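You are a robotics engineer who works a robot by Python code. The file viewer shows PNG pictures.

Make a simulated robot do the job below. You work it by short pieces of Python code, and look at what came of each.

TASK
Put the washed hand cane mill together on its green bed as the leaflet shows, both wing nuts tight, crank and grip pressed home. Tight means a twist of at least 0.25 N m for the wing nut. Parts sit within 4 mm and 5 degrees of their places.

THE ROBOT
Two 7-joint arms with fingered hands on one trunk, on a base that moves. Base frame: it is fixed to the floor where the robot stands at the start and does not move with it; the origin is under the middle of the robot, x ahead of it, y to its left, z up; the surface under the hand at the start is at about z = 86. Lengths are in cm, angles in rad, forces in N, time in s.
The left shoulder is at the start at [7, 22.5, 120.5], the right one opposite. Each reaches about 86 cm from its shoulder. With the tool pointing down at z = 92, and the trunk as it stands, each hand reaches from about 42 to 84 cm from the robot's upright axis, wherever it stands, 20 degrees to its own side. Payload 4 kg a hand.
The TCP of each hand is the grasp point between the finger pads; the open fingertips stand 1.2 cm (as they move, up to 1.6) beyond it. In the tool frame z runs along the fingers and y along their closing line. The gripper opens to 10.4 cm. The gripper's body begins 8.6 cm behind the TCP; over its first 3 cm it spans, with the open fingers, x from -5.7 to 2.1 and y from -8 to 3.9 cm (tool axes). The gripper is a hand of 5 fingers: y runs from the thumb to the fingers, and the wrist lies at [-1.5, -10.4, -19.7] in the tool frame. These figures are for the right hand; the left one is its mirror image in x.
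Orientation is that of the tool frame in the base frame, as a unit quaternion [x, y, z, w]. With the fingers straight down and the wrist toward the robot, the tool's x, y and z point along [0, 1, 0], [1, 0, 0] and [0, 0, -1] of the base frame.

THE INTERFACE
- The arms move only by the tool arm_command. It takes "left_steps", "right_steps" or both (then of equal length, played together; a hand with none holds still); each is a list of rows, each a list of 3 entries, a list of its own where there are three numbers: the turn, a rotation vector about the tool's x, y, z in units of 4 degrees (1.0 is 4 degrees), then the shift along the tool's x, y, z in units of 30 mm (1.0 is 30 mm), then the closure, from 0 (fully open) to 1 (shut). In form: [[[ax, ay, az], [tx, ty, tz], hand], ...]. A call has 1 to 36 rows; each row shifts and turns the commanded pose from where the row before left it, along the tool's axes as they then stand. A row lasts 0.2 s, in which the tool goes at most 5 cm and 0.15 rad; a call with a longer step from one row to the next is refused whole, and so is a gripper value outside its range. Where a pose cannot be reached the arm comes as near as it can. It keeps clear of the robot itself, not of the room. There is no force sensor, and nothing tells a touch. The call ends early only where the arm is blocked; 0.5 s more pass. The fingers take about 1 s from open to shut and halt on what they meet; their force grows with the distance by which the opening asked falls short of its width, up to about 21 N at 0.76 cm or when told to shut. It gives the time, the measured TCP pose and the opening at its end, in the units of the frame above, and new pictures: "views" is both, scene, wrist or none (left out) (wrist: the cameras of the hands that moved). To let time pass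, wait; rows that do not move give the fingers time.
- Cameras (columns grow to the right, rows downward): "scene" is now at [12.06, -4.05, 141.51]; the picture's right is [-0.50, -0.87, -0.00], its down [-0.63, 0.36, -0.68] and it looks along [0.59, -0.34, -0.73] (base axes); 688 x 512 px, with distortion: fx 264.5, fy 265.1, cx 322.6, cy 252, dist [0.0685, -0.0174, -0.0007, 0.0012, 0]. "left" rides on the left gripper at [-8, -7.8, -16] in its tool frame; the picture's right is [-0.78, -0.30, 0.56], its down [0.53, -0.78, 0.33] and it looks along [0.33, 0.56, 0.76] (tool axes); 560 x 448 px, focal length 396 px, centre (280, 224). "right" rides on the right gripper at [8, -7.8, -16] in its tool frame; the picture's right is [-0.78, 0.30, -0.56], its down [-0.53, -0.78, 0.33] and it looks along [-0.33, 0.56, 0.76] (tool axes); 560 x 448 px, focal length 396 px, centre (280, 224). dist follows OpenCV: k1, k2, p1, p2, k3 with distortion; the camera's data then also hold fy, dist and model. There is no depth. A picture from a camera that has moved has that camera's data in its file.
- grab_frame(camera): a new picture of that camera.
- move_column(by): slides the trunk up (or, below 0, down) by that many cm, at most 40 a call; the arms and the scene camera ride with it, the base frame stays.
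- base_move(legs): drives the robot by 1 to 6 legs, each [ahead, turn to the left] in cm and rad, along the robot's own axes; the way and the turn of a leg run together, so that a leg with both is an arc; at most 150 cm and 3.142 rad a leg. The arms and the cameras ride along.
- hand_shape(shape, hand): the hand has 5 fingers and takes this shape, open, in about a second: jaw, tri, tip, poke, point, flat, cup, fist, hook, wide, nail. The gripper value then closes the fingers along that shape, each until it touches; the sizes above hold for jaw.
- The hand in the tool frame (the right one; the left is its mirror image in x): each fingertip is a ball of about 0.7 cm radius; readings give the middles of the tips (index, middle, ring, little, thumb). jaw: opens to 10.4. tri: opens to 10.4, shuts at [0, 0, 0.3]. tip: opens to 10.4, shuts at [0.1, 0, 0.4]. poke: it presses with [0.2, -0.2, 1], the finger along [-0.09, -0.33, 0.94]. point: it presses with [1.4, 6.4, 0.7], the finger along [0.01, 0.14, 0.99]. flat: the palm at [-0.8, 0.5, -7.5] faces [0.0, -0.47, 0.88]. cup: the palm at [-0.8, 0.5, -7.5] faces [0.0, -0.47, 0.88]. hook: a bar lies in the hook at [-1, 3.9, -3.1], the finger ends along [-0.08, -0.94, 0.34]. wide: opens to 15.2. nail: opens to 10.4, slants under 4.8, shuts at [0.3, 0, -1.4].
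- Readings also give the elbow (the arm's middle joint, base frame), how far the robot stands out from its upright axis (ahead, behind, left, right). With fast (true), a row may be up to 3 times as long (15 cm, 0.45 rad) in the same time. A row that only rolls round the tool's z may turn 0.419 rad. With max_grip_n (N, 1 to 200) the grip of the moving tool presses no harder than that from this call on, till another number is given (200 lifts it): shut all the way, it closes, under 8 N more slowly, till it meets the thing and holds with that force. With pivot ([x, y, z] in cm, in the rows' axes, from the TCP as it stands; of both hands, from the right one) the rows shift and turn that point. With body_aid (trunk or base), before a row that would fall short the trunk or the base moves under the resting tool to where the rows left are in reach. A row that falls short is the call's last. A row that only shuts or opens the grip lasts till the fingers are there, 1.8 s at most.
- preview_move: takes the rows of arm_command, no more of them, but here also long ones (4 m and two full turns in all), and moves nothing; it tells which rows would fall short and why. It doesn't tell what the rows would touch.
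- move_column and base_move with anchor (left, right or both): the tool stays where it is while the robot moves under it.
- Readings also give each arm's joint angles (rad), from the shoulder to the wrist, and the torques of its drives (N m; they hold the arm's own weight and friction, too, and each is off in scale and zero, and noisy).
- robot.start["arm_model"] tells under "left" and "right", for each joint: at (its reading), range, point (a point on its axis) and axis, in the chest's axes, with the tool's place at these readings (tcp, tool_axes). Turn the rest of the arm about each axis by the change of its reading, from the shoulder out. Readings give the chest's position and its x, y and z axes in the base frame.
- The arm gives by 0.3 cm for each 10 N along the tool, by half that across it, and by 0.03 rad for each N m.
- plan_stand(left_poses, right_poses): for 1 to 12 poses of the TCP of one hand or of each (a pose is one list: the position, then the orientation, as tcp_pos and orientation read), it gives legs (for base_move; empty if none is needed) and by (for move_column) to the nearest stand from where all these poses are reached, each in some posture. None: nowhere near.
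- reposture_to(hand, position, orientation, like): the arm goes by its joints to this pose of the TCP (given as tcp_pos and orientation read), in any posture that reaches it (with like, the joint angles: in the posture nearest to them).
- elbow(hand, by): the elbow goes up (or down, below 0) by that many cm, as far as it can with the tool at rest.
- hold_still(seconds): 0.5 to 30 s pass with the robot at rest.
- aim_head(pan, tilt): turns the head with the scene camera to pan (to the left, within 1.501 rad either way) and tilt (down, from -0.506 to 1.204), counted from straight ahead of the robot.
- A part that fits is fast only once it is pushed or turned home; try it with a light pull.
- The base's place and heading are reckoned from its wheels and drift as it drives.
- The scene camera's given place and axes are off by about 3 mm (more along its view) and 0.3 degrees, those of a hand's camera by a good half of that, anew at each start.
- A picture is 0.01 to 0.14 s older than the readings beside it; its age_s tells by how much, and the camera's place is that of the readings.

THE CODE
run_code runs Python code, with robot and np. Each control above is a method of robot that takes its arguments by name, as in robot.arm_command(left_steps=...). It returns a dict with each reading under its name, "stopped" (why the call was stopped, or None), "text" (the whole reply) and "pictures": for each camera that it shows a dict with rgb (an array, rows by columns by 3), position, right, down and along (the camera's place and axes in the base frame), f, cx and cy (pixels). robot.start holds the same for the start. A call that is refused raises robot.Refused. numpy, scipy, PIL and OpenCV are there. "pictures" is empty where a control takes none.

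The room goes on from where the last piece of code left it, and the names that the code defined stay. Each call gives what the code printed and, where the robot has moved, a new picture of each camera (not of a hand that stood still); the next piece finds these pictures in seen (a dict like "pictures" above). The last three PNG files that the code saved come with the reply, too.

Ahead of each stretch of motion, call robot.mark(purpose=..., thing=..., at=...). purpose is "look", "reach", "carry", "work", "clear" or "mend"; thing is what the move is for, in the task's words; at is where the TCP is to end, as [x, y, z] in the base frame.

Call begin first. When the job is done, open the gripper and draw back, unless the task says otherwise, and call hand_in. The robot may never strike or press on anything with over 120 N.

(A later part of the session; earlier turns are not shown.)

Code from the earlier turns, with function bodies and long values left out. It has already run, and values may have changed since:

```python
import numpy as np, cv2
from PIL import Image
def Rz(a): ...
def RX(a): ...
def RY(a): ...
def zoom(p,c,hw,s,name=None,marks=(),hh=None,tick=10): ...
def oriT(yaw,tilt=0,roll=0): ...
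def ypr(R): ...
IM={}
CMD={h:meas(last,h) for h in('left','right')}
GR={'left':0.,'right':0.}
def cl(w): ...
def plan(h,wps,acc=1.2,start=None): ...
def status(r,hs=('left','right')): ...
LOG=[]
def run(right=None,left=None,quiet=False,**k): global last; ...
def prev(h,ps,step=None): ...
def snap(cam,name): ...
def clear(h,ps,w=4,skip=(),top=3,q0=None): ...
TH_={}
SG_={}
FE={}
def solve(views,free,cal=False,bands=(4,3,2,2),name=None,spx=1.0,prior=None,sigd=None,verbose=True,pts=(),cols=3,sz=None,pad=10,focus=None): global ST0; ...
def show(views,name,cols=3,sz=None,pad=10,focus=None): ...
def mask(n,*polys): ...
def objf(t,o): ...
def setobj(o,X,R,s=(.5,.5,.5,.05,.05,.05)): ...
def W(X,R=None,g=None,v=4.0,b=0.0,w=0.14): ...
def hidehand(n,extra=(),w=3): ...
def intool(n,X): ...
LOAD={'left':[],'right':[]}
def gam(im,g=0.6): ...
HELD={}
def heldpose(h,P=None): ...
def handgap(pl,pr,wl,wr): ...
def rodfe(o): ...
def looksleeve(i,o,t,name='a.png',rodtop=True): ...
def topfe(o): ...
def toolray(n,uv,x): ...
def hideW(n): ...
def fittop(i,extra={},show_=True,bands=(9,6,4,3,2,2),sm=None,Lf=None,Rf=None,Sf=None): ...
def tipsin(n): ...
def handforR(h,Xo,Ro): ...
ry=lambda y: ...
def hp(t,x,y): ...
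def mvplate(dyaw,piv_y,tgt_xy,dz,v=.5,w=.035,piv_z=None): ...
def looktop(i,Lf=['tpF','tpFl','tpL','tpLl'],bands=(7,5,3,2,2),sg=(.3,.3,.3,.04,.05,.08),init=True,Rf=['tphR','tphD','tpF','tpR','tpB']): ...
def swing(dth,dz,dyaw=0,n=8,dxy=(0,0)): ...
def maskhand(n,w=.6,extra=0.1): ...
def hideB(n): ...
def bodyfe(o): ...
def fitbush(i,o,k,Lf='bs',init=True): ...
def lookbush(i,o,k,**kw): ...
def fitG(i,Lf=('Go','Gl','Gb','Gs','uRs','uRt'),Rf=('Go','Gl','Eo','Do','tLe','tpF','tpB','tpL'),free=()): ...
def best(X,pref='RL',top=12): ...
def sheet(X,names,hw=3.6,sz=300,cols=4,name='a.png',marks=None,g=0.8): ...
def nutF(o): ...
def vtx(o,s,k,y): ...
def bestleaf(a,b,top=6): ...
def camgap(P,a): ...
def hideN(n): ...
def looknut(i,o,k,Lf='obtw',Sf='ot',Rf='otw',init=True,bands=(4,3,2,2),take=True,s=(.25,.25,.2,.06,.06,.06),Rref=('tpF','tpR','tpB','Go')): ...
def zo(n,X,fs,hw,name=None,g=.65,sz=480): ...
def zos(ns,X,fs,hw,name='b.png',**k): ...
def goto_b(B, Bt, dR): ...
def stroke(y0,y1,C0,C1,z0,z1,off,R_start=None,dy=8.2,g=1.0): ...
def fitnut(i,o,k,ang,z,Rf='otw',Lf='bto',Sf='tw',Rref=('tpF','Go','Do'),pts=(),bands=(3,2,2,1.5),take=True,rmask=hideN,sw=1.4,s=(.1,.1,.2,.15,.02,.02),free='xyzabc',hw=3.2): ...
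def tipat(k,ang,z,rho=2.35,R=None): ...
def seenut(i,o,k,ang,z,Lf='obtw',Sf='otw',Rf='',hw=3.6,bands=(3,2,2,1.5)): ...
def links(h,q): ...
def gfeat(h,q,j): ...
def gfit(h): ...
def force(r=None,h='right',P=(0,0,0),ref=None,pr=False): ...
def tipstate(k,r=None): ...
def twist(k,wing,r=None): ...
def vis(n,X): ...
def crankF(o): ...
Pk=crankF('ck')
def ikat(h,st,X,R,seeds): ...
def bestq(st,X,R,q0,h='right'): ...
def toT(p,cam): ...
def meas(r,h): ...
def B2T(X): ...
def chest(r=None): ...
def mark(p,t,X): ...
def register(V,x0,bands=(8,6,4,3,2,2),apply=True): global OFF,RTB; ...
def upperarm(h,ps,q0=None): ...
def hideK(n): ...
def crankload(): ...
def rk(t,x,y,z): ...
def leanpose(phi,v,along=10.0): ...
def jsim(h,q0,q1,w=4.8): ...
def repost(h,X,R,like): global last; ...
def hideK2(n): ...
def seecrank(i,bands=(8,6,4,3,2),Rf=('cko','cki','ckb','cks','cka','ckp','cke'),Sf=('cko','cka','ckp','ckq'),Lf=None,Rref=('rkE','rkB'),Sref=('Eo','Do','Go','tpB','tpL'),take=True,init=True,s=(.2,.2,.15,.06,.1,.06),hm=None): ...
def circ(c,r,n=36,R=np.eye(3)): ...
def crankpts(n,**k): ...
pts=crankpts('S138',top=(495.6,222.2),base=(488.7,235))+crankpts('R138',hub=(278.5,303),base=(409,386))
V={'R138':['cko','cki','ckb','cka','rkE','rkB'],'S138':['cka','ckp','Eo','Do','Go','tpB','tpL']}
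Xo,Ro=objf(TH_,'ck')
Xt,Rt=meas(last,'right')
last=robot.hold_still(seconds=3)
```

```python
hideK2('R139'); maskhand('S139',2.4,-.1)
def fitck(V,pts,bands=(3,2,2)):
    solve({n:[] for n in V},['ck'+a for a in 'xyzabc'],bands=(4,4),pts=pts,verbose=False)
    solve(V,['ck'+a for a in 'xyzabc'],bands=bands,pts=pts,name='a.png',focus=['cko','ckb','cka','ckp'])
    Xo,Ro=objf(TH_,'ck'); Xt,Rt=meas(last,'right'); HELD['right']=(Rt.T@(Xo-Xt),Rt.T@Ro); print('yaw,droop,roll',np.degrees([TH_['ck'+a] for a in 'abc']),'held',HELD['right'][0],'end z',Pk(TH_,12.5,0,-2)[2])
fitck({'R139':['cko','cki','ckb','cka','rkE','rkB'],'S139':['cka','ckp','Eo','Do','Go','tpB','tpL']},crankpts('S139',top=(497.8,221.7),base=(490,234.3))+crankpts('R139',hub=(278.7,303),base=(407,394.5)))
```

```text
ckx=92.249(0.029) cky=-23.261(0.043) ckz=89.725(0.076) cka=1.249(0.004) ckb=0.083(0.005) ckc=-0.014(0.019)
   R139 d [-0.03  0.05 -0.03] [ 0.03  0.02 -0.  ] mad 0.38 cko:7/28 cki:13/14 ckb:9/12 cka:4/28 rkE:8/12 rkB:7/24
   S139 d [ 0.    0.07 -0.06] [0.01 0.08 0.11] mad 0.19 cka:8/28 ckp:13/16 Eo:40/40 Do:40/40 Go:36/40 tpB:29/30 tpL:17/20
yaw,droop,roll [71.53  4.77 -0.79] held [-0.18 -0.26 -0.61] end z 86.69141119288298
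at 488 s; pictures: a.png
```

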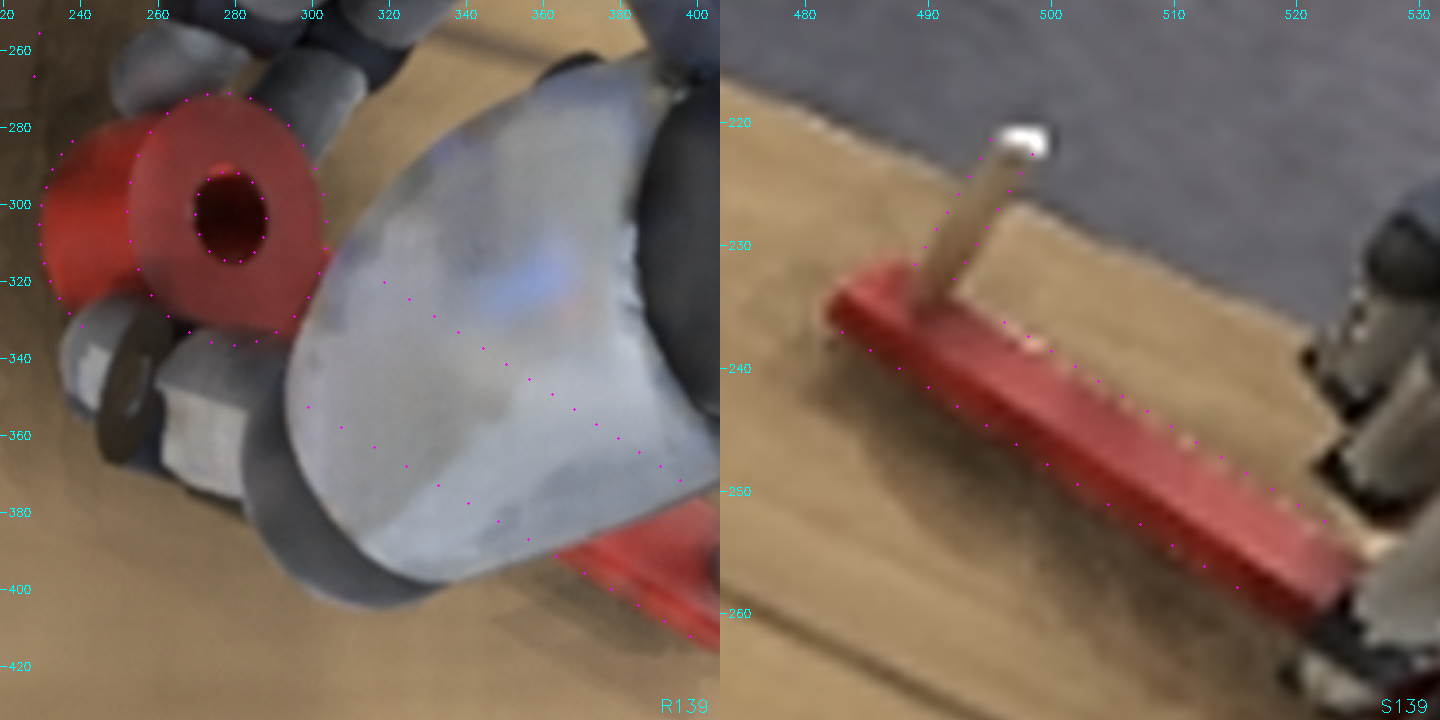

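```python
crankload(); X,R=CMD['right']
ps=plan('right',[W(X+[-1,1.5,1.6],v=1.5,b=1),W([78.5,-21,91],oriT(105,-4),v=3,w=.12)],acc=.6); print(clear('right',ps,1.8,top=3),min(upperarm('right',ps))); prev('right',ps)
print('home',bestq((14.5,-21.7,10,120.5),ps[-1][0],ps[-1][1],[1.5,.6,-1.8,1.0,2.3,-1,-1.3]))
print('lowest over rack',min([(p[0]+p[1]@np.array(l[:3]))[2]-.5 for p in ps for l in LOAD['right'] if (p[0]+p[1]@np.array(l[:3]))[1]<-23.5]+[99]))
mark('carry','crank',ps[-1][0])
run(right=ps); print(last['right_fingertips'],B2T(last['right_elbow']))
```

```text
([('top4_0', (6.6, 12, [8, -8, -17])), ('top4_1', (7.0, 12, [8, -8, -17])), ('top4_2', (7.8, 12, [8, -8, -17]))], 'IK ok', [0.97, 1.91, -1.45, 2.01, 2.17, -0.78, -1.22], 'elbow', [66.0, -51.0, 126.0]) 8.2
right 13 rows: ['every row is in reach']
home (0.0, 0.74, array([ 1.37,  0.38, -1.46,  0.91,  1.95, -1.26, -1.24]), array([ 57., -48., 114.]))
lowest over rack 99
right X [ 78.28 -21.04  91.07] ypr [104.97  -3.56  -0.02] err [-0.22 -0.04  0.07] [ 0.43  0.09 -0.03] w 1.68 q [ 0.99  1.92 -1.45  2.02  2.18 -0.79 -1.22]
t 491.4 chest [ 24.32 -16.05 120.08] stopped None
[[0.88, 1.45, 0.44], [-0.91, 1.71, 0.42], [-2.48, -0.36, -6.65], [-3.67, -0.64, -7.13], [0.16, -2.02, 0.25]] [ 65.65 -51.14 125.67]
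at 491 s; pictures: scene, right
```

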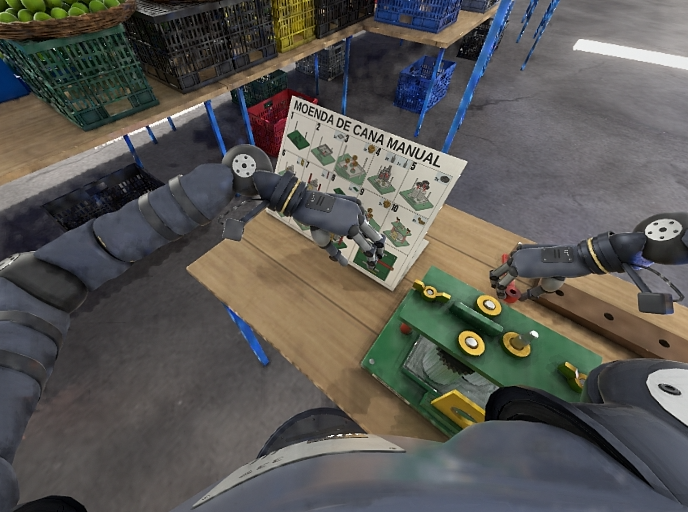

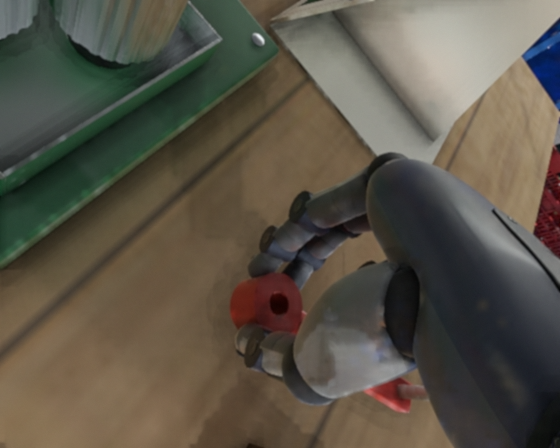

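```python
pre={h:meas(last,h) for h in CMD}
last=robot.base_move(legs=[[-11.5,-0.70]],anchor='both'); LOG.append({a:b for a,b in last.items() if a!='pictures'}); status(last); print(last['right_fingertips'],B2T(last['right_elbow']))
snap('scene','S140'); snap('right','R140'); snap('left','L140'); hidehand('L140'); hideK2('R140')
ps_=np.radians(np.mean([ypr(pre[h][1])[0]-ypr(meas(last,h)[1])[0] for h in CMD])); c=np.array([59.5,-18]); t0=np.mean([pre[h][0][:2]-(Rz(ps_)[:2,:2]@(meas(last,h)[0][:2]-c)+c) for h in CMD],0); print(t0,np.degrees(ps_))
V={'S140':['Eo','Do','Go','n2o','n2t','n1o','n1t','tpL','tpF','tpR','sFL','sFR'],'L140':['Eo','n2t','tpF','tpFl','tpL','sFL','sBL'],'R140':['sBL']}
x=register(V,[*t0,ps_]); show(V,'a.png'); print(CMD['left'][0],CMD['right'][0],ypr(CMD['right'][1]),chest()[0],np.degrees(np.arctan2(chest()[1][1,0],chest()[1][0,0])))
```

```text
left X [ 57.31   3.25 104.21] ypr [-71.33  28.27  -0.18] err [ 0.58 -0.85  0.05] [-0.14 -0.03 -1.31] w 3.55 q [ 0.92  1.22 -0.92  1.91  2.31 -0.93 -1.06]
right X [ 78.41 -22.42  91.05] ypr [103.47  -4.02  -0.11] err [-0.09 -1.42  0.05] [ 0.01 -0.11 -1.52] w 1.65 q [ 1.3   0.38 -1.3   0.92  1.8  -1.32 -1.22]
t 497.8 chest [ 14.46 -21.74 120.62] stopped None
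[[0.88, 1.36, 0.34], [-0.76, 1.68, 0.43], [-2.48, -0.36, -6.65], [-3.67, -0.64, -7.13], [0.15, -2.19, 0.35]] [ 56.48 -48.6  112.61]
[-0.13  0.96] 1.39704221046739
drift [-0.01  1.07] 1.2781048383713285 mad 0.23329261014045063
[ 56.83   4.27 104.21] [ 78.49 -20.92  91.05] [104.75  -4.02  -0.11] [ 14.55 -21.67 120.62] 9.866760966040914
at 498 s; pictures: scene, right, left, a.png
```

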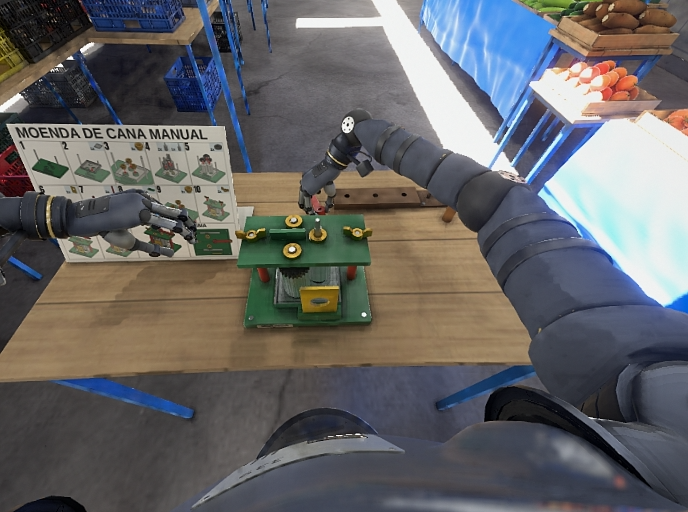

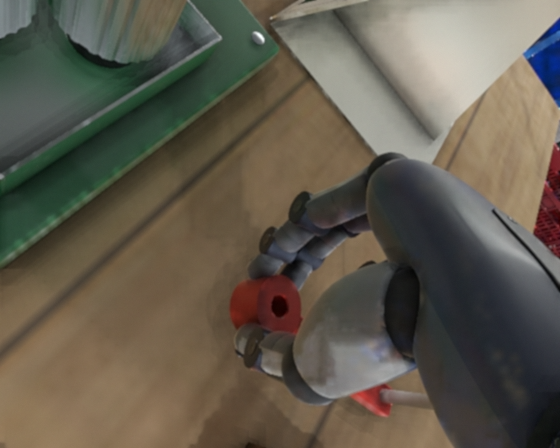

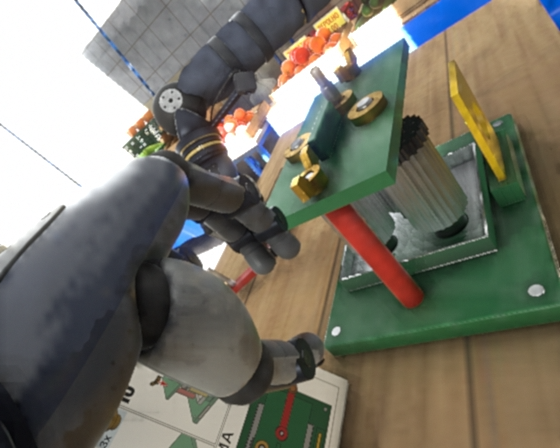

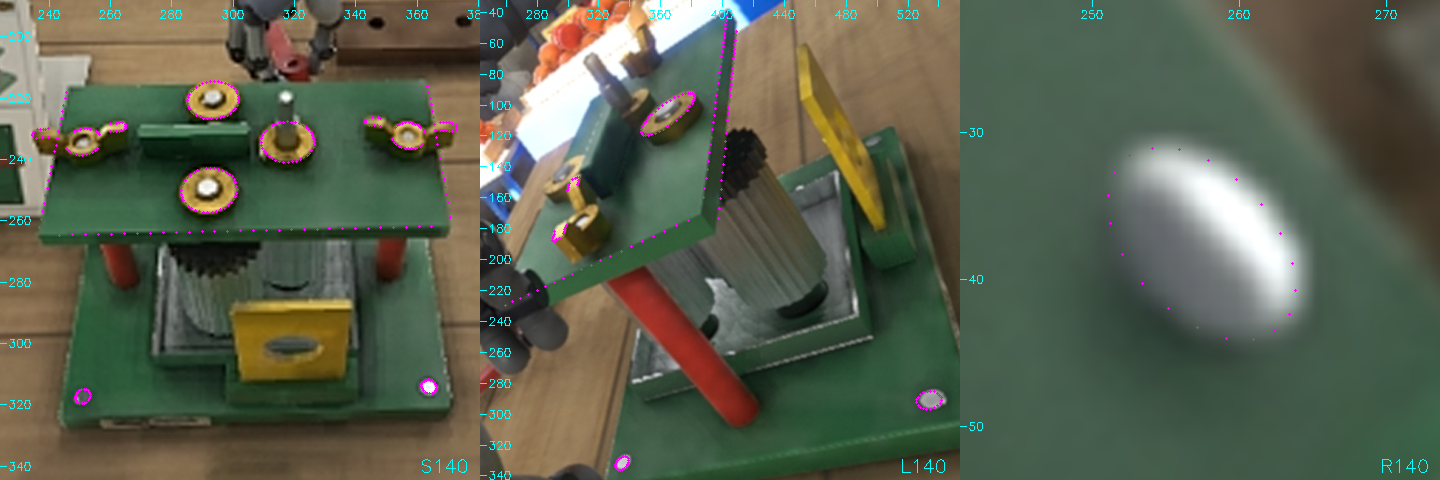

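```python
Image.fromarray(np.hstack([zoom(gam(IM['R140']['rgb'],.8),(335,345),110,3.2),zoom(gam(IM['L140']['rgb'],.8),(240,275),44,8)])).save('b.png')
mask('R140',[(244,258),(258,238),(262,222),(300,183),(385,150),(560,255),(560,448),(436,448),(432,412),(415,366),(350,396),(320,412),(245,378),(238,355),(232,335),(245,322),(275,328),(292,336),(297,318),(312,290),(296,296),(288,282),(277,277),(250,276)])
Xo,Ro=heldpose('right'); setobj('ck',Xo,Ro@RY(.1),s=(.2,.2,.2,.1,.15,.1))
fitck({'R140':['cko','cki','ckb','cka','ckp','sBL']},crankpts('R140',hub=(279.5,305.5),base=(384,396)))
```

```text
ckx=78.800(0.049) cky=-21.064(0.069) ckz=91.302(0.109) cka=0.238(0.003) ckb=0.207(0.005) ckc=-0.055(0.013)
   R140 d [-0.01  0.01 -0.03] [0.02 0.01 0.01] mad 0.29 cko:8/28 cki:8/14 ckb:11/12 cka:4/28 ckp:5/16 sBL:20/20
yaw,droop,roll [13.65 11.87 -3.18] held [-0.26 -0.24 -0.24] end z 86.77723299293922
at 498 s; pictures: b.png, a.png
```

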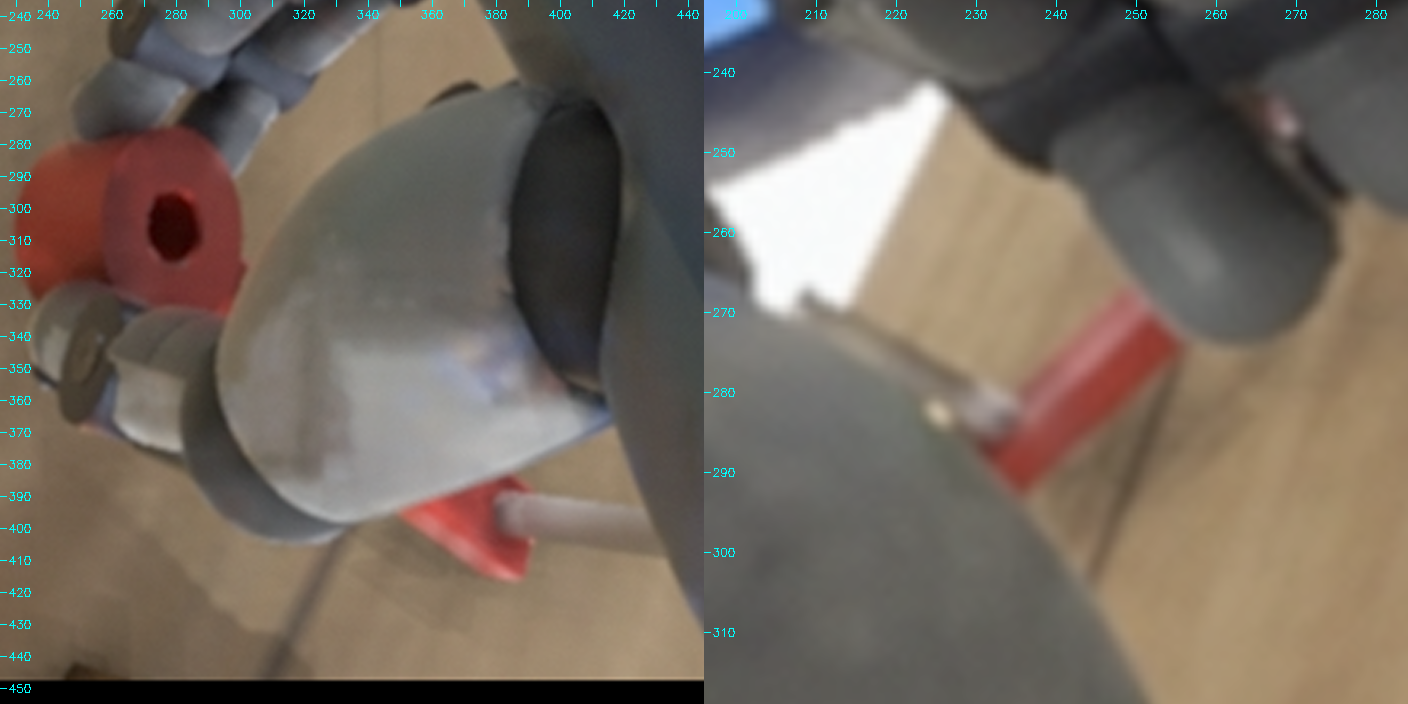

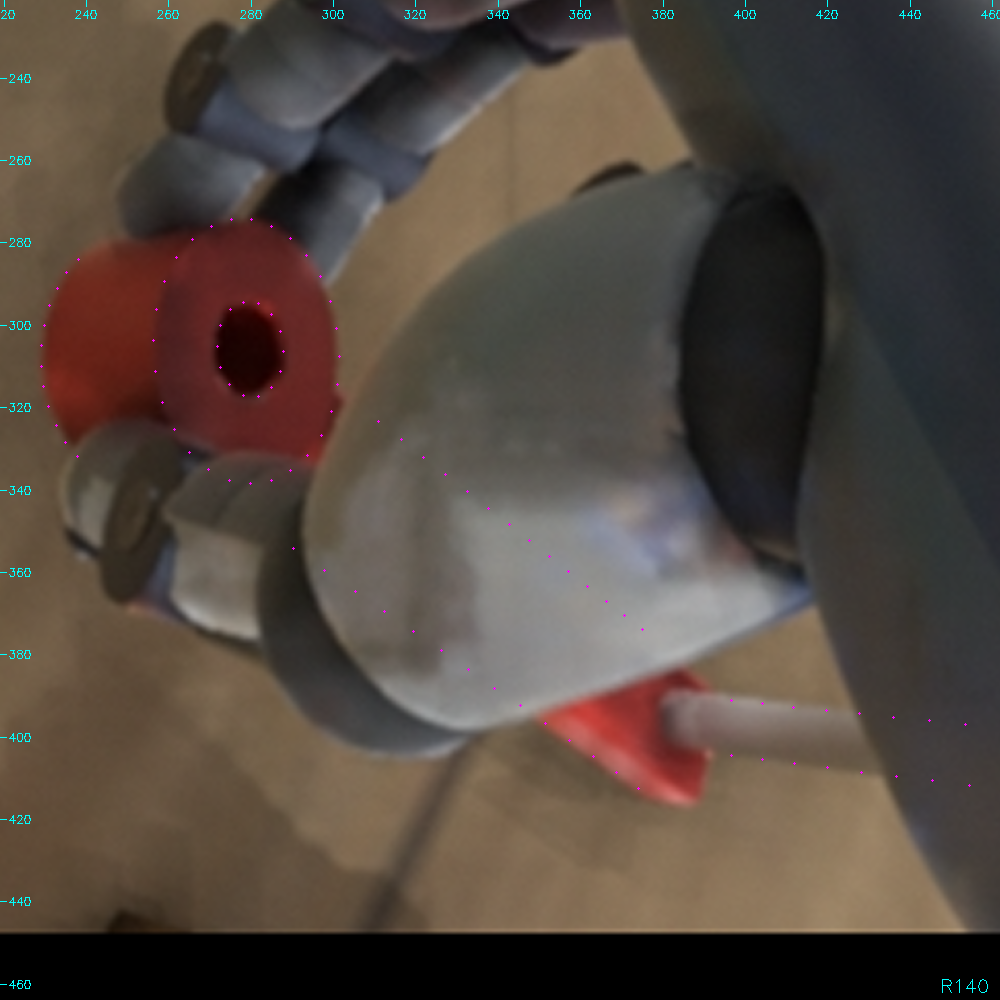

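```python
X,R=CMD['right']; Xd=np.array([X[0],X[1],87.72])
mark('mend','crank (grip it anew)',Xd)
ps=plan('right',[W(Xd+[0,0,.8],v=1.2),W(Xd,v=.5)]); crankload(); print(clear('right',ps,1.8,top=2),min(upperarm('right',ps)))
run(right=ps+[(Xd,R,cl(3.2)),(Xd,R,cl(4.0))]); print(force().round(1),last['right_fingertips'])
snap('right','R141'); hideB('R141'); Xo,Ro=heldpose('right'); setobj('ck',np.r_[Xo[:2]-[.2,0],87.92],Rz(np.radians(13.6)),s=(.3,.3,.02,.1,.001,.001))
solve({'R141':['cko','cki','ckb','sBL']},['ckx','cky'],bands=(8,6,4,3,2),name='a.png',focus=['cko','ckb']); print(intool('R141',objf(TH_,'ck')[0]))
```

```text
([('top4_0', (4.7, 4, [8, -8, -17])), ('top4_1', (5.2, 4, [8, -8, -17]))], 'IK ok', [1.25, 0.35, -1.31, 0.86, 1.8, -1.28, -1.27], 'elbow', [57.0, -47.0, 111.0]) 11.4
right X [ 78.48 -20.88  87.67] ypr [104.74  -4.01  -0.22] err [-0.02  0.04 -0.05] [ 0.04 -0.11  0.  ] w 3.78 q [ 1.25  0.35 -1.29  0.87  1.78 -1.29 -1.27]
t 501.0 chest [ 14.56 -21.67 120.62] stopped None
[ 0.4 -0.1  1.6] [[0.92, 2.73, 0.42], [-0.92, 2.71, 0.46], [-2.43, -0.68, -5.49], [-3.59, -0.8, -6.21], [0.01, -2.74, 0.27]]
ckx=78.664(0.046) cky=-21.007(0.052)
   R141 d [-0.03  0.03  0.02] [0.04 0.03 0.01] mad 0.37 cko:10/28 cki:11/14 ckb:4/12 sBL:8/20
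[-0.15 -0.15 -0.29]
at 501 s; pictures: scene, right, a.png
```

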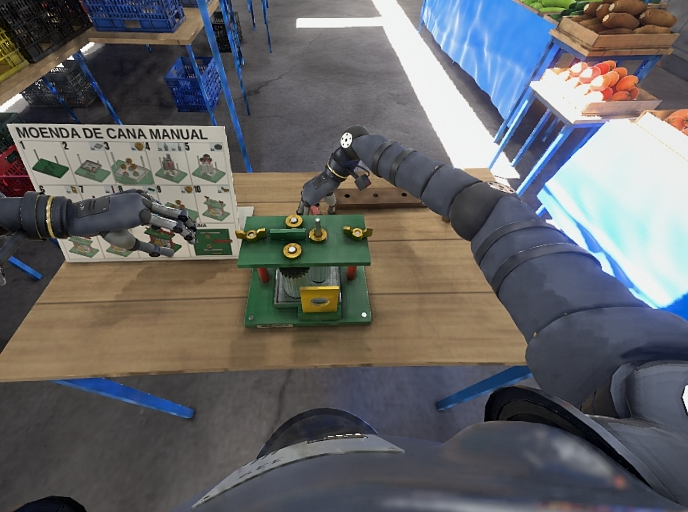

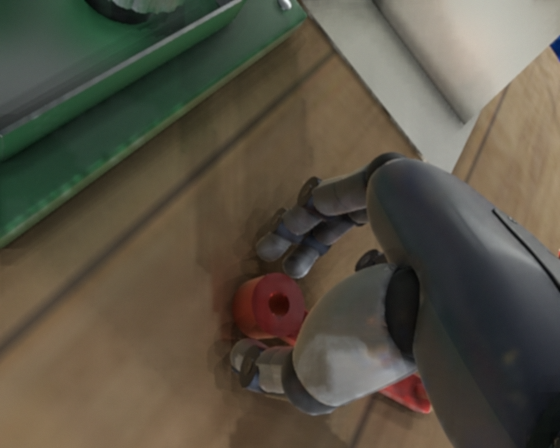

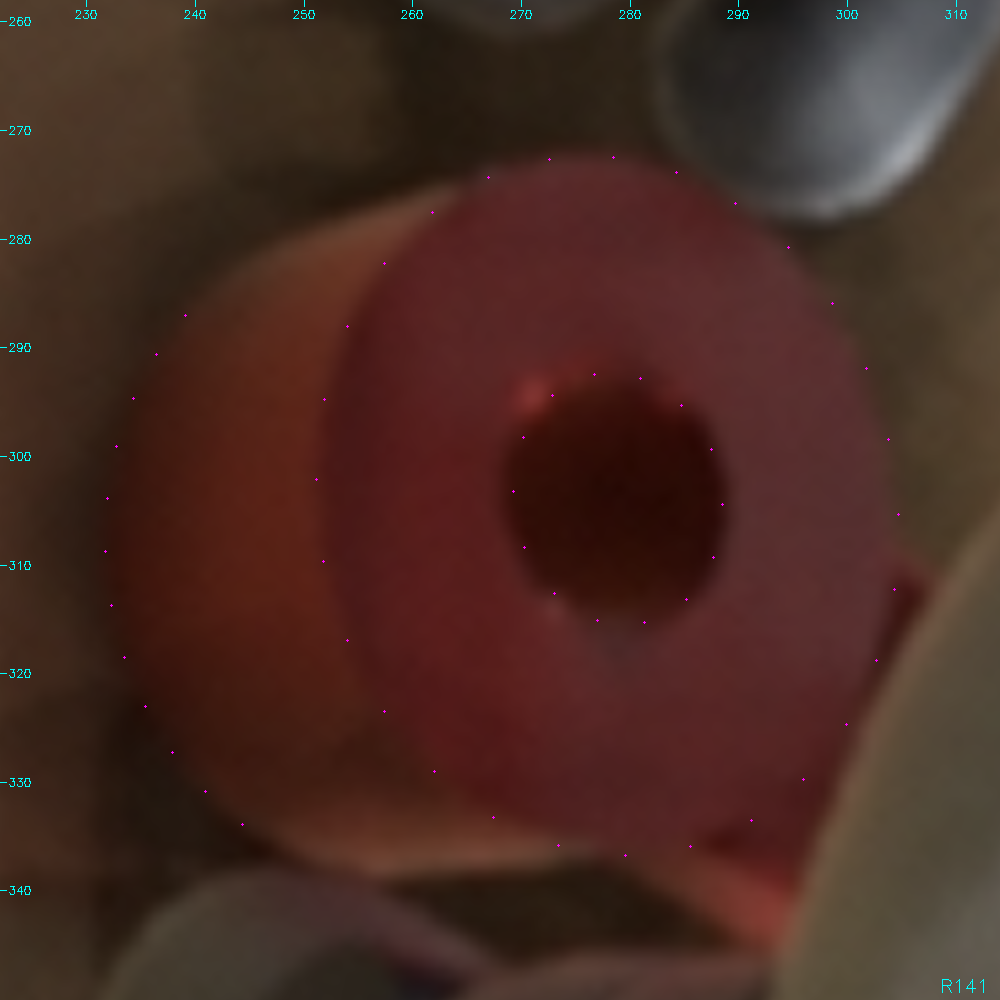

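```python
X,R=CMD['right']; Xn=X+R@[-.17,0,0]*[1,1,0]-[0,0,.1]
Xt,Rt=meas(last,'right'); HELD['right']=(np.array([-.15,-.2,-.42]),Rt.T@Rz(np.radians(14))@RY(np.radians(5.5))@RX(np.radians(-1.5))); crankload()
uR=np.array([59.44,-20.63,107.1]); Xh,Rh=handforR('right',uR+[0,0,2.6],Rz(np.radians(-90))); print(Xh,ypr(Rh))
g0=GR['right']; GR['right']=1.0
ps=plan('right',[W(Xn+[0,0,6],v=2.5,b=3),W([75,-21,108],oriT(62,-3,2),v=3.2,b=6,w=.13),W(Xh+[2,0,2.6],Rh,v=3,b=2.5,w=.13),W(Xh,v=1.2)],acc=.6,start=(Xn,R)); GR['right']=g0
print(len(ps),clear('right',ps,1.8,skip=['shaftR'],top=3),min(upperarm('right',ps)),min(handgap([CMD['left']+(0,)]*len(ps),ps,3.6,2))); prev('right',[(Xn,R,1)]+ps)
```

```text
[ 59.62 -20.52 109.26] [ 0.35 -2.56 -5.75]
22 ([('nutR', (2.5, 21, [-5, 0, 2])), ('rib0', (2.9, 21, [0, 0, 1])), ('rib1', (3.3, 21, [0, 0, 1]))], 'IK ok', [1.78, 0.47, -1.48, 2.13, 1.25, -1.85, 1.71], 'elbow', [57.0, -50.0, 127.0]) 11.4 17.0
right 23 rows: ['every row is in reach']
at 501 s; pictures: scene
```

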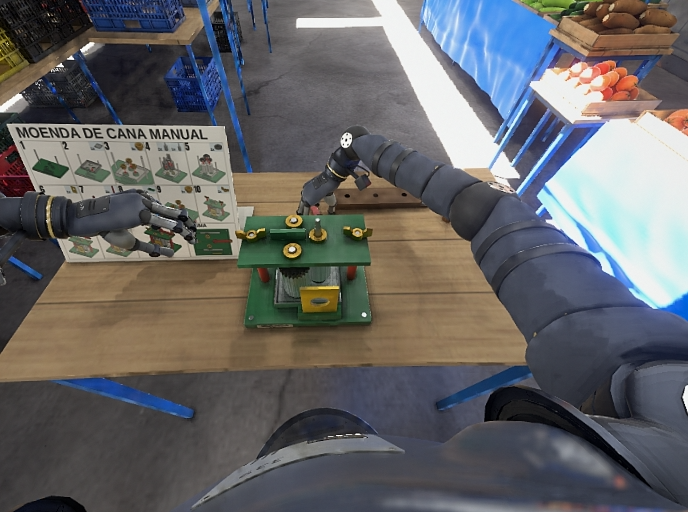

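```python
run(right=[(Xn,R,GR['right']),(Xn,R,1.0),(Xn,R,1.0),(Xn,R,1.0)],max_grip_n=200); print(last['right_fingertips'],force().round(1))
mark('carry','crank',Xh)
if 1.5<last['right_grip_width']<2.6:
    run(right=ps); print(last['right_fingertips'],force().round(1),B2T(last['right_elbow']))
    snap('scene','S142'); snap('right','R142'); snap('left','L142'); hideK2('R142'); hidehand('L142'); maskhand('S142',2.4,-.1)
    setobj('ck',*heldpose('right'),s=(.2,.2,.2,.08,.1,.08))
    zos(['R142','S142','L142'],Pk(TH_,4,0,0),['cko','ckb','cka','ckp','uRs','uRt'],9)
```

```text
right X [ 78.65 -20.93  87.48] ypr [104.74  -4.01  -0.22] err [-0.   -0.06 -0.14] [ 0.04 -0.11  0.  ] w 2.05 q [ 1.25  0.35 -1.29  0.86  1.78 -1.29 -1.27]
t 502.8 chest [ 14.56 -21.67 120.62] stopped None
[[0.98, 1.53, 0.35], [-0.94, 1.83, 0.31], [-2.55, -0.68, -6.18], [-3.67, -0.69, -6.74], [-0.03, -1.93, 0.22]] [ 0.1 -0.1  1.2]
right X [ 59.62 -20.63 109.19] ypr [ 0.47 -2.51 -5.76] err [-0.   -0.11 -0.07] [-0.01 -0.05  0.11] w 1.93 q [ 1.9   0.47 -1.59  2.13  1.32 -1.75  1.74]
t 507.7 chest [ 14.56 -21.55 120.4 ] stopped None
[[0.91, 1.44, 0.43], [-0.94, 1.79, 0.36], [-2.56, -0.43, -6.61], [-3.67, -0.53, -7.14], [0.12, -1.75, 0.38]] [ 0.4 -0.6  1.9] [ 55.7  -50.57 130.17]
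at 508 s; pictures: scene, right, b.png
```

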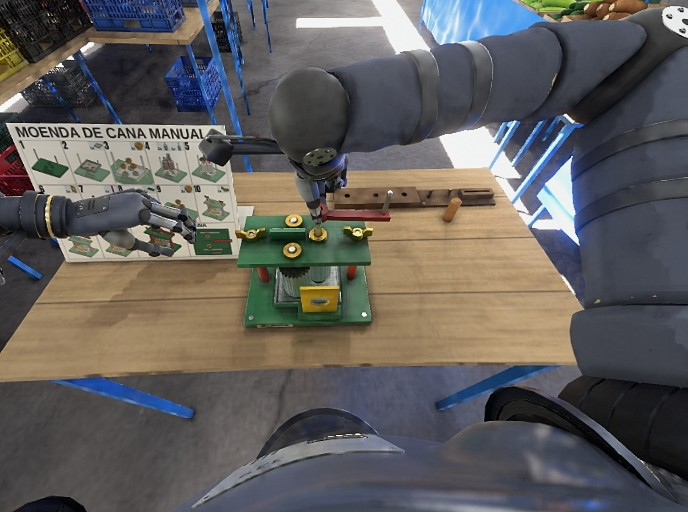

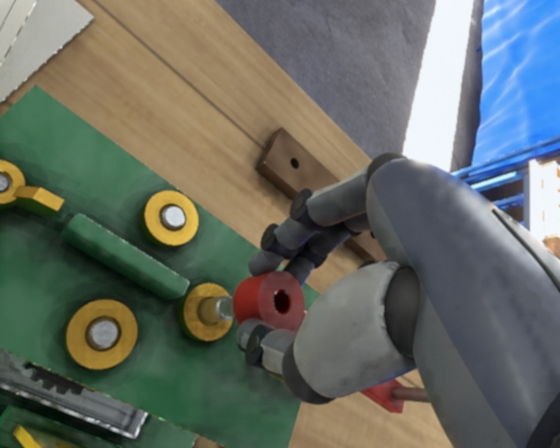

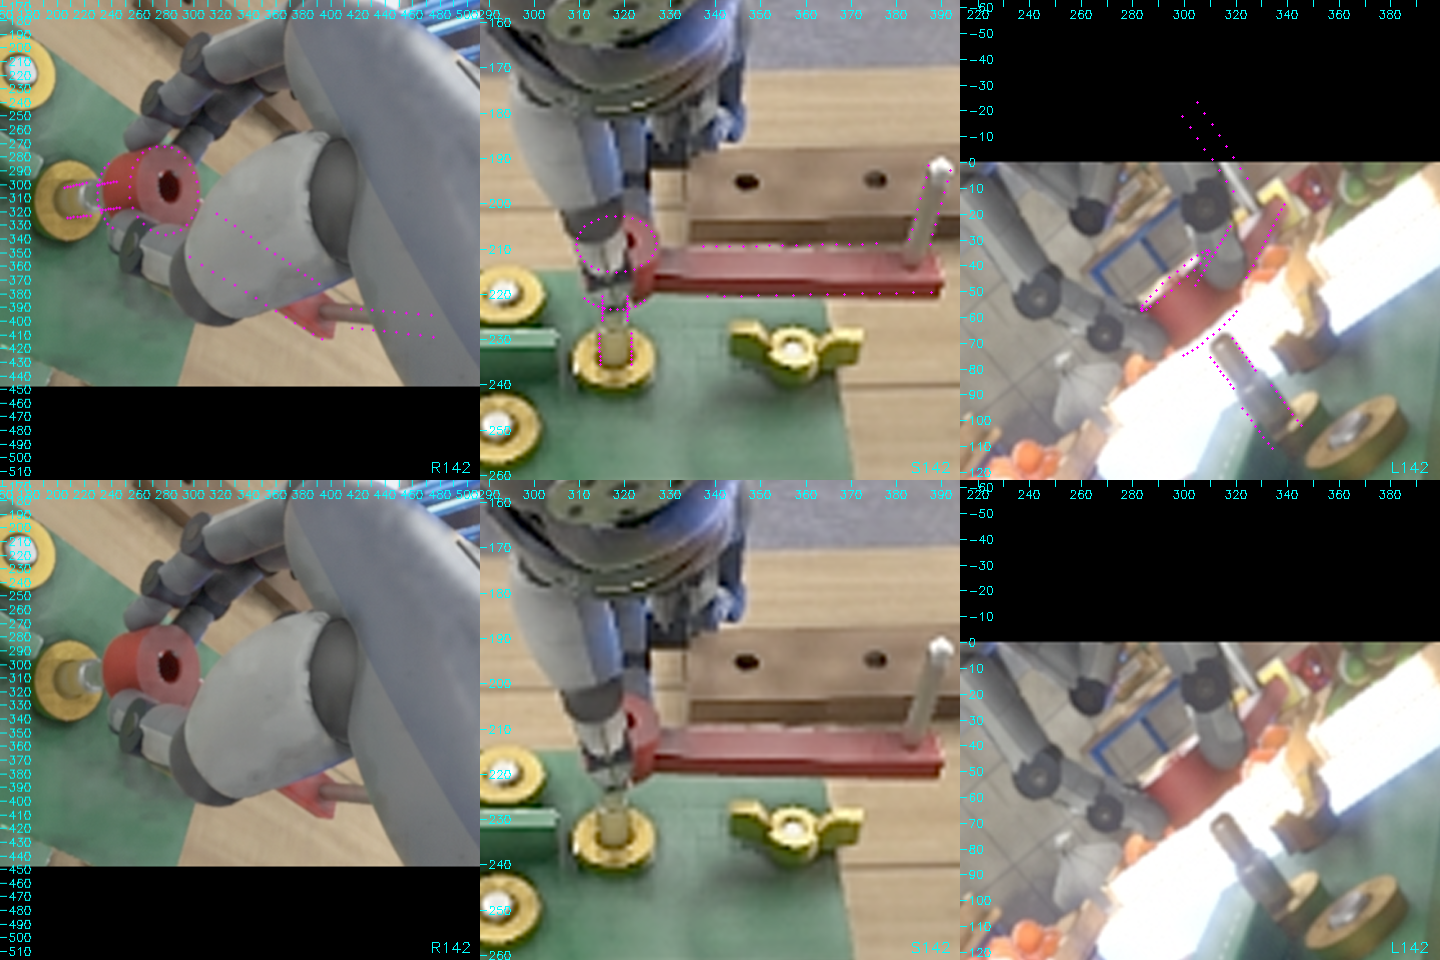

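```python
for f in ['uRe','uRs','uRt']: print(f,FE[f](TH_,IM['L140'])[0][[0,-1]])
SG_.update(uRx=.1,uRy=.1,uRz=.1)
solve({'R111':['uRe','uRt','Go','Do'],'R112':['uRe','uRt','Go'],'R125':['uRe','Go','Eo'],'S140':['uRe','uRs','Go','Eo','Do','tpF','sFL','sFR'],'L140':['uRs','uRt','Eo','tpF','tpL','sFL','sBL']},['uRx','uRy','uRz'],bands=(3,2,1.5),name='b.png',focus=['uRe','uRt','uRs'])
uR=objf(TH_,'uR')[0]
def lookck(i,Lf=('ckb','cks','cka'),Rf=('cko','cki','ckb','cks','cka'),bands=(4,3,2,2),take=True,pts=(),init=True):
    L_,S_,R_='L%d'%i,'S%d'%i,'R%d'%i
    if take: snap('scene',S_); snap('right',R_); snap('left',L_); hideK2(R_); hidehand(L_); maskhand(S_,2.4,-.1)
    if init: setobj('ck',*heldpose('right'),s=(.2,.2,.2,.08,.1,.08))
    V={R_:list(Rf)+['Eo','Do','Go','tpF'],S_:['cko','cka','ckp','cke','Eo','Do','Go','n1o','n1t','tpF','tpL','sFL','sFR'],L_:list(Lf)+['Eo','n2t','tpF','tpFl','tpL','sFL','sBL']}
    solve(V,['ck'+a for a in 'xyzabc'],bands=bands,pts=pts,name='a.png',focus=['cko','ckb','ckp'] ,pad=10)
    Xo,Ro=objf(TH_,'ck'); Xt,Rt=meas(last,'right'); HELD['right']=(Rt.T@(Xo-Xt),Rt.T@Ro); print('yaw,droop,roll',np.degrees([TH_['ck'+a] for a in 'abc']),'held',HELD['right'][0],'bottom-tip',Pk(TH_,0,0,-2)-uR,'end z',Pk(TH_,12.5,0,-2)[2])
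lookck(142,take=False)
Image.fromarray(np.hstack([zo(n,uR+[0,0,1],['cko','cki','ckb','cks','uRe','uRt'],2.8) for n in ['R142','S142','L142']])).save('c.png')
```

```text
uRe [[ 59.85 -20.66 107.1 ]
 [ 59.82 -20.81 107.1 ]]
uRs [[ 60.07 -20.39 104.6 ]
 [ 58.85 -20.91 102.7 ]]
uRt [[ 59.92 -20.46 106.8 ]
 [ 59.   -20.85 105.4 ]]
uRx=59.446(0.011) uRy=-20.621(0.011) uRz=107.149(0.019)
   R111 d [-0.08  0.02  0.01] [0.01 0.09 0.09] mad 0.29 uRe:13/16 uRt:7/16 Go:26/40 Do:39/40
   R112 d [-0.03  0.04  0.03] [-0.    0.01 -0.01] mad 0.27 uRe:11/16 uRt:10/16 Go:39/40
   R125 d [-0.05  0.02  0.03] [ 0.02  0.04 -0.04] mad 0.18 uRe:14/16 Go:36/40 Eo:40/40
   S140 d [0.02 0.02 0.03] [-0.01 -0.03  0.03] mad 0.16 uRe:16/16 uRs:9/16 Go:35/40 Eo:40/40 Do:38/40 tpF:30/30 sFL:20/20 sFR:20/20
   L140 d [0.01 0.04 0.04] [ 0.05  0.08 -0.08] mad 0.27 uRs:8/16 uRt:16/16 Eo:40/40 tpF:30/30 tpL:14/20 sFL:9/20 sBL:20/20
ckx=59.507(0.026) cky=-20.899(0.027) ckz=109.717(0.031) cka=-1.555(0.005) ckb=0.052(0.005) ckc=-0.045(0.018)
   R142 d [0.01 0.09 0.08] [ 0.03 -0.02  0.14] mad 0.34 cko:8/28 cki:11/14 ckb:4/12 cks:0/10 cka:3/28 Eo:39/40 Do:40/40 Go:36/40 tpF:12/30
   S142 d [ 0.02  0.03 -0.  ] [-0.02 -0.01 -0.01] mad 0.19 cko:8/28 cka:18/28 ckp:11/16 cke:0/6 Eo:40/40 Do:40/40 Go:34/40 n1o:24/24 n1t:23/26 tpF:30/30 tpL:18/20 sFL:20/20 sFR:20/20
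   L142 d [0.01 0.04 0.03] [ 0.03  0.08 -0.1 ] mad 0.28 ckb:11/12 cks:4/10 cka:13/28 Eo:40/40 n2t:23/26 tpF:30/30 tpFl:27/30 tpL:14/20 sFL:8/20 sBL:20/20
yaw,droop,roll [-89.11   2.97  -2.55] held [-0.32 -0.14 -0.49] bottom-tip [-0.03 -0.18  0.57] end z 107.07380401620333
at 508 s; pictures: b.png, a.png, c.png
```

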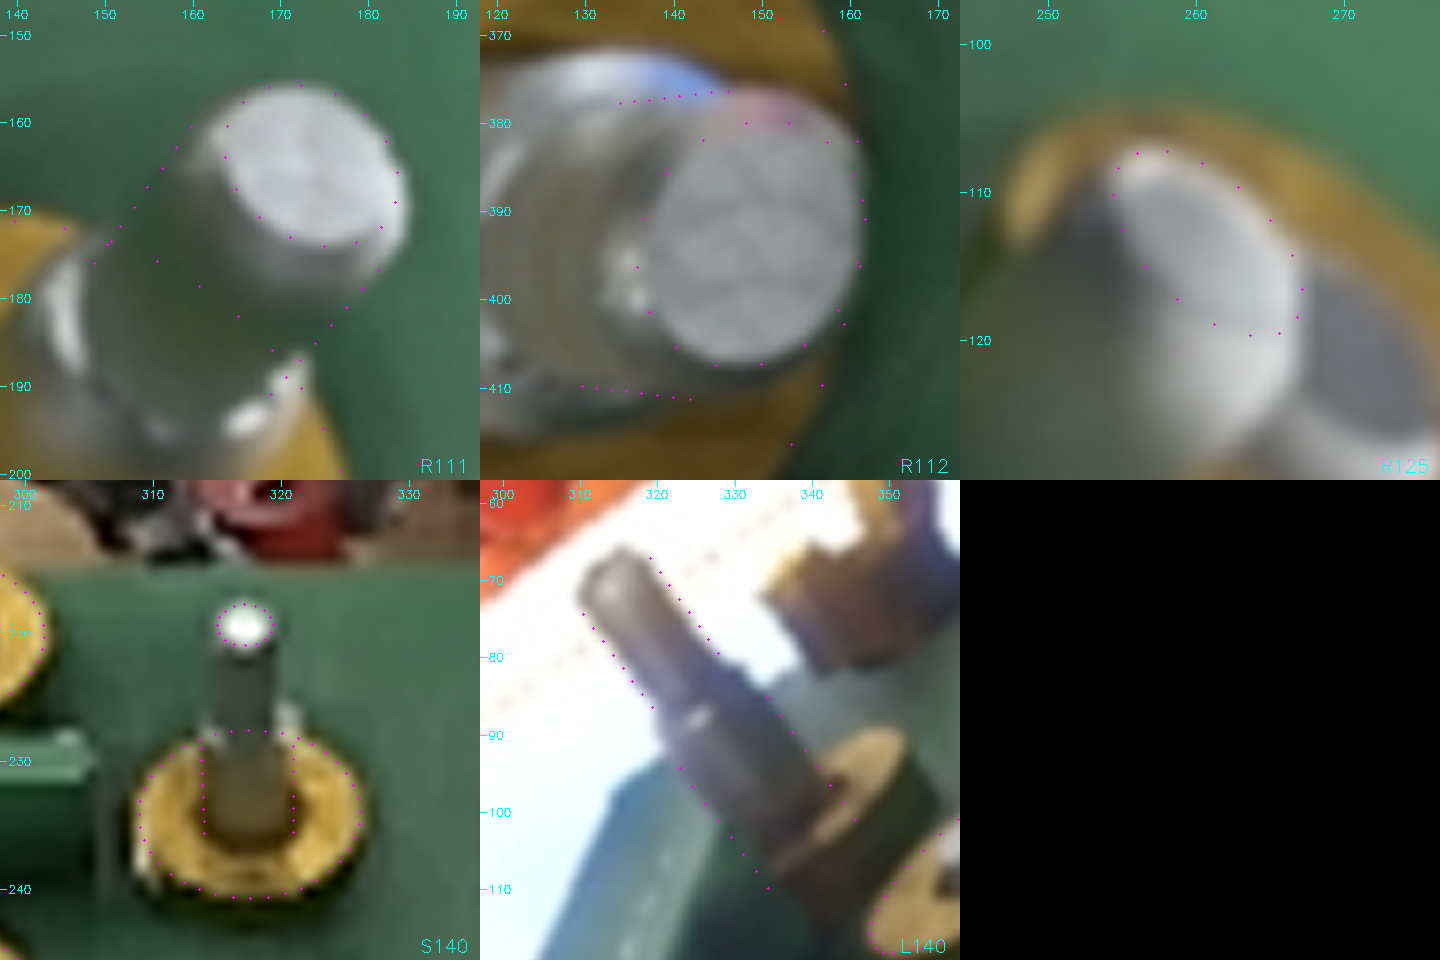

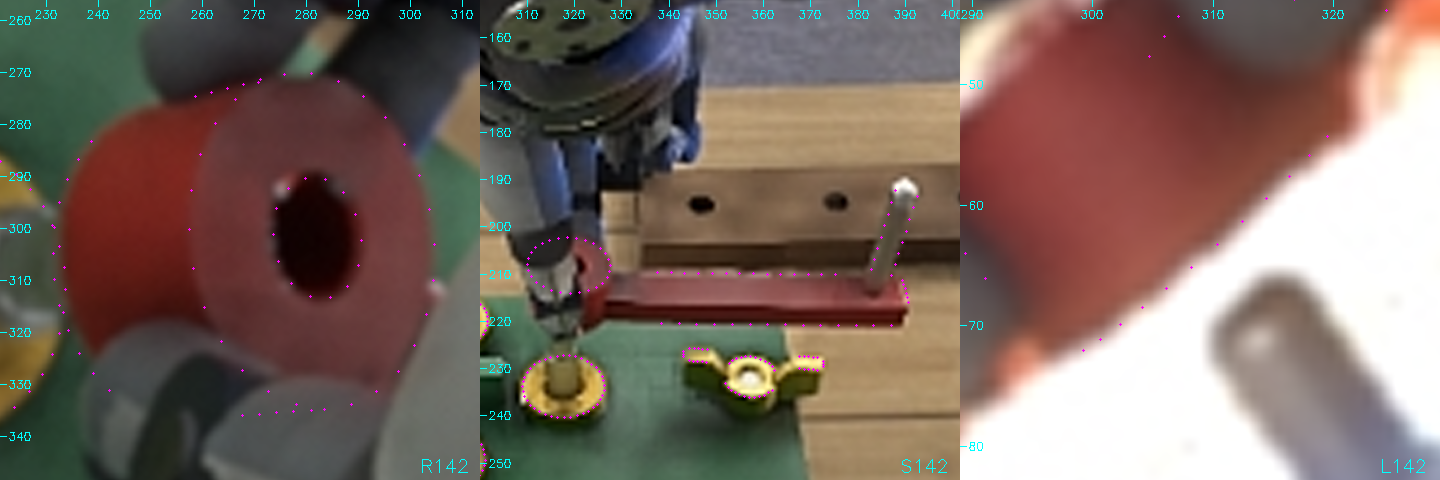

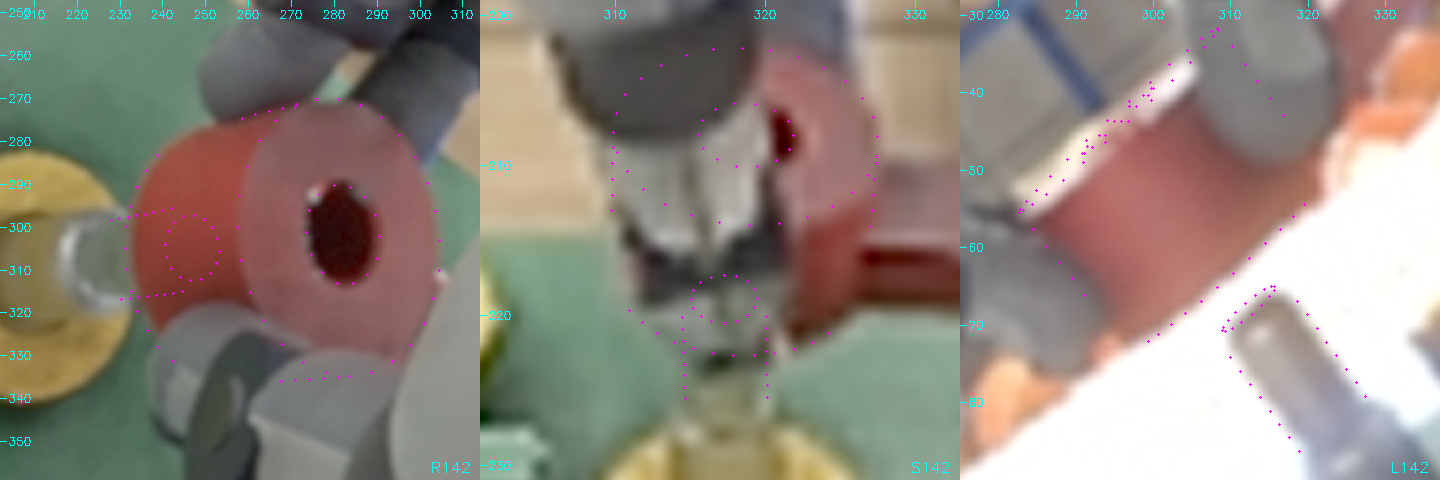

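```python
import inspect
sheet(uR+[0,0,.8],['R142','L142','S142'],hw=3.5,sz=520,cols=3,name='b.png')
Image.fromarray(IM['R142']['rgb']).save('c.png')
Image.fromarray(IM['S142']['rgb']).resize((1376,1024),Image.LANCZOS).save('d.png')
```

```text
at 508 s; pictures: b.png, c.png, d.png
```

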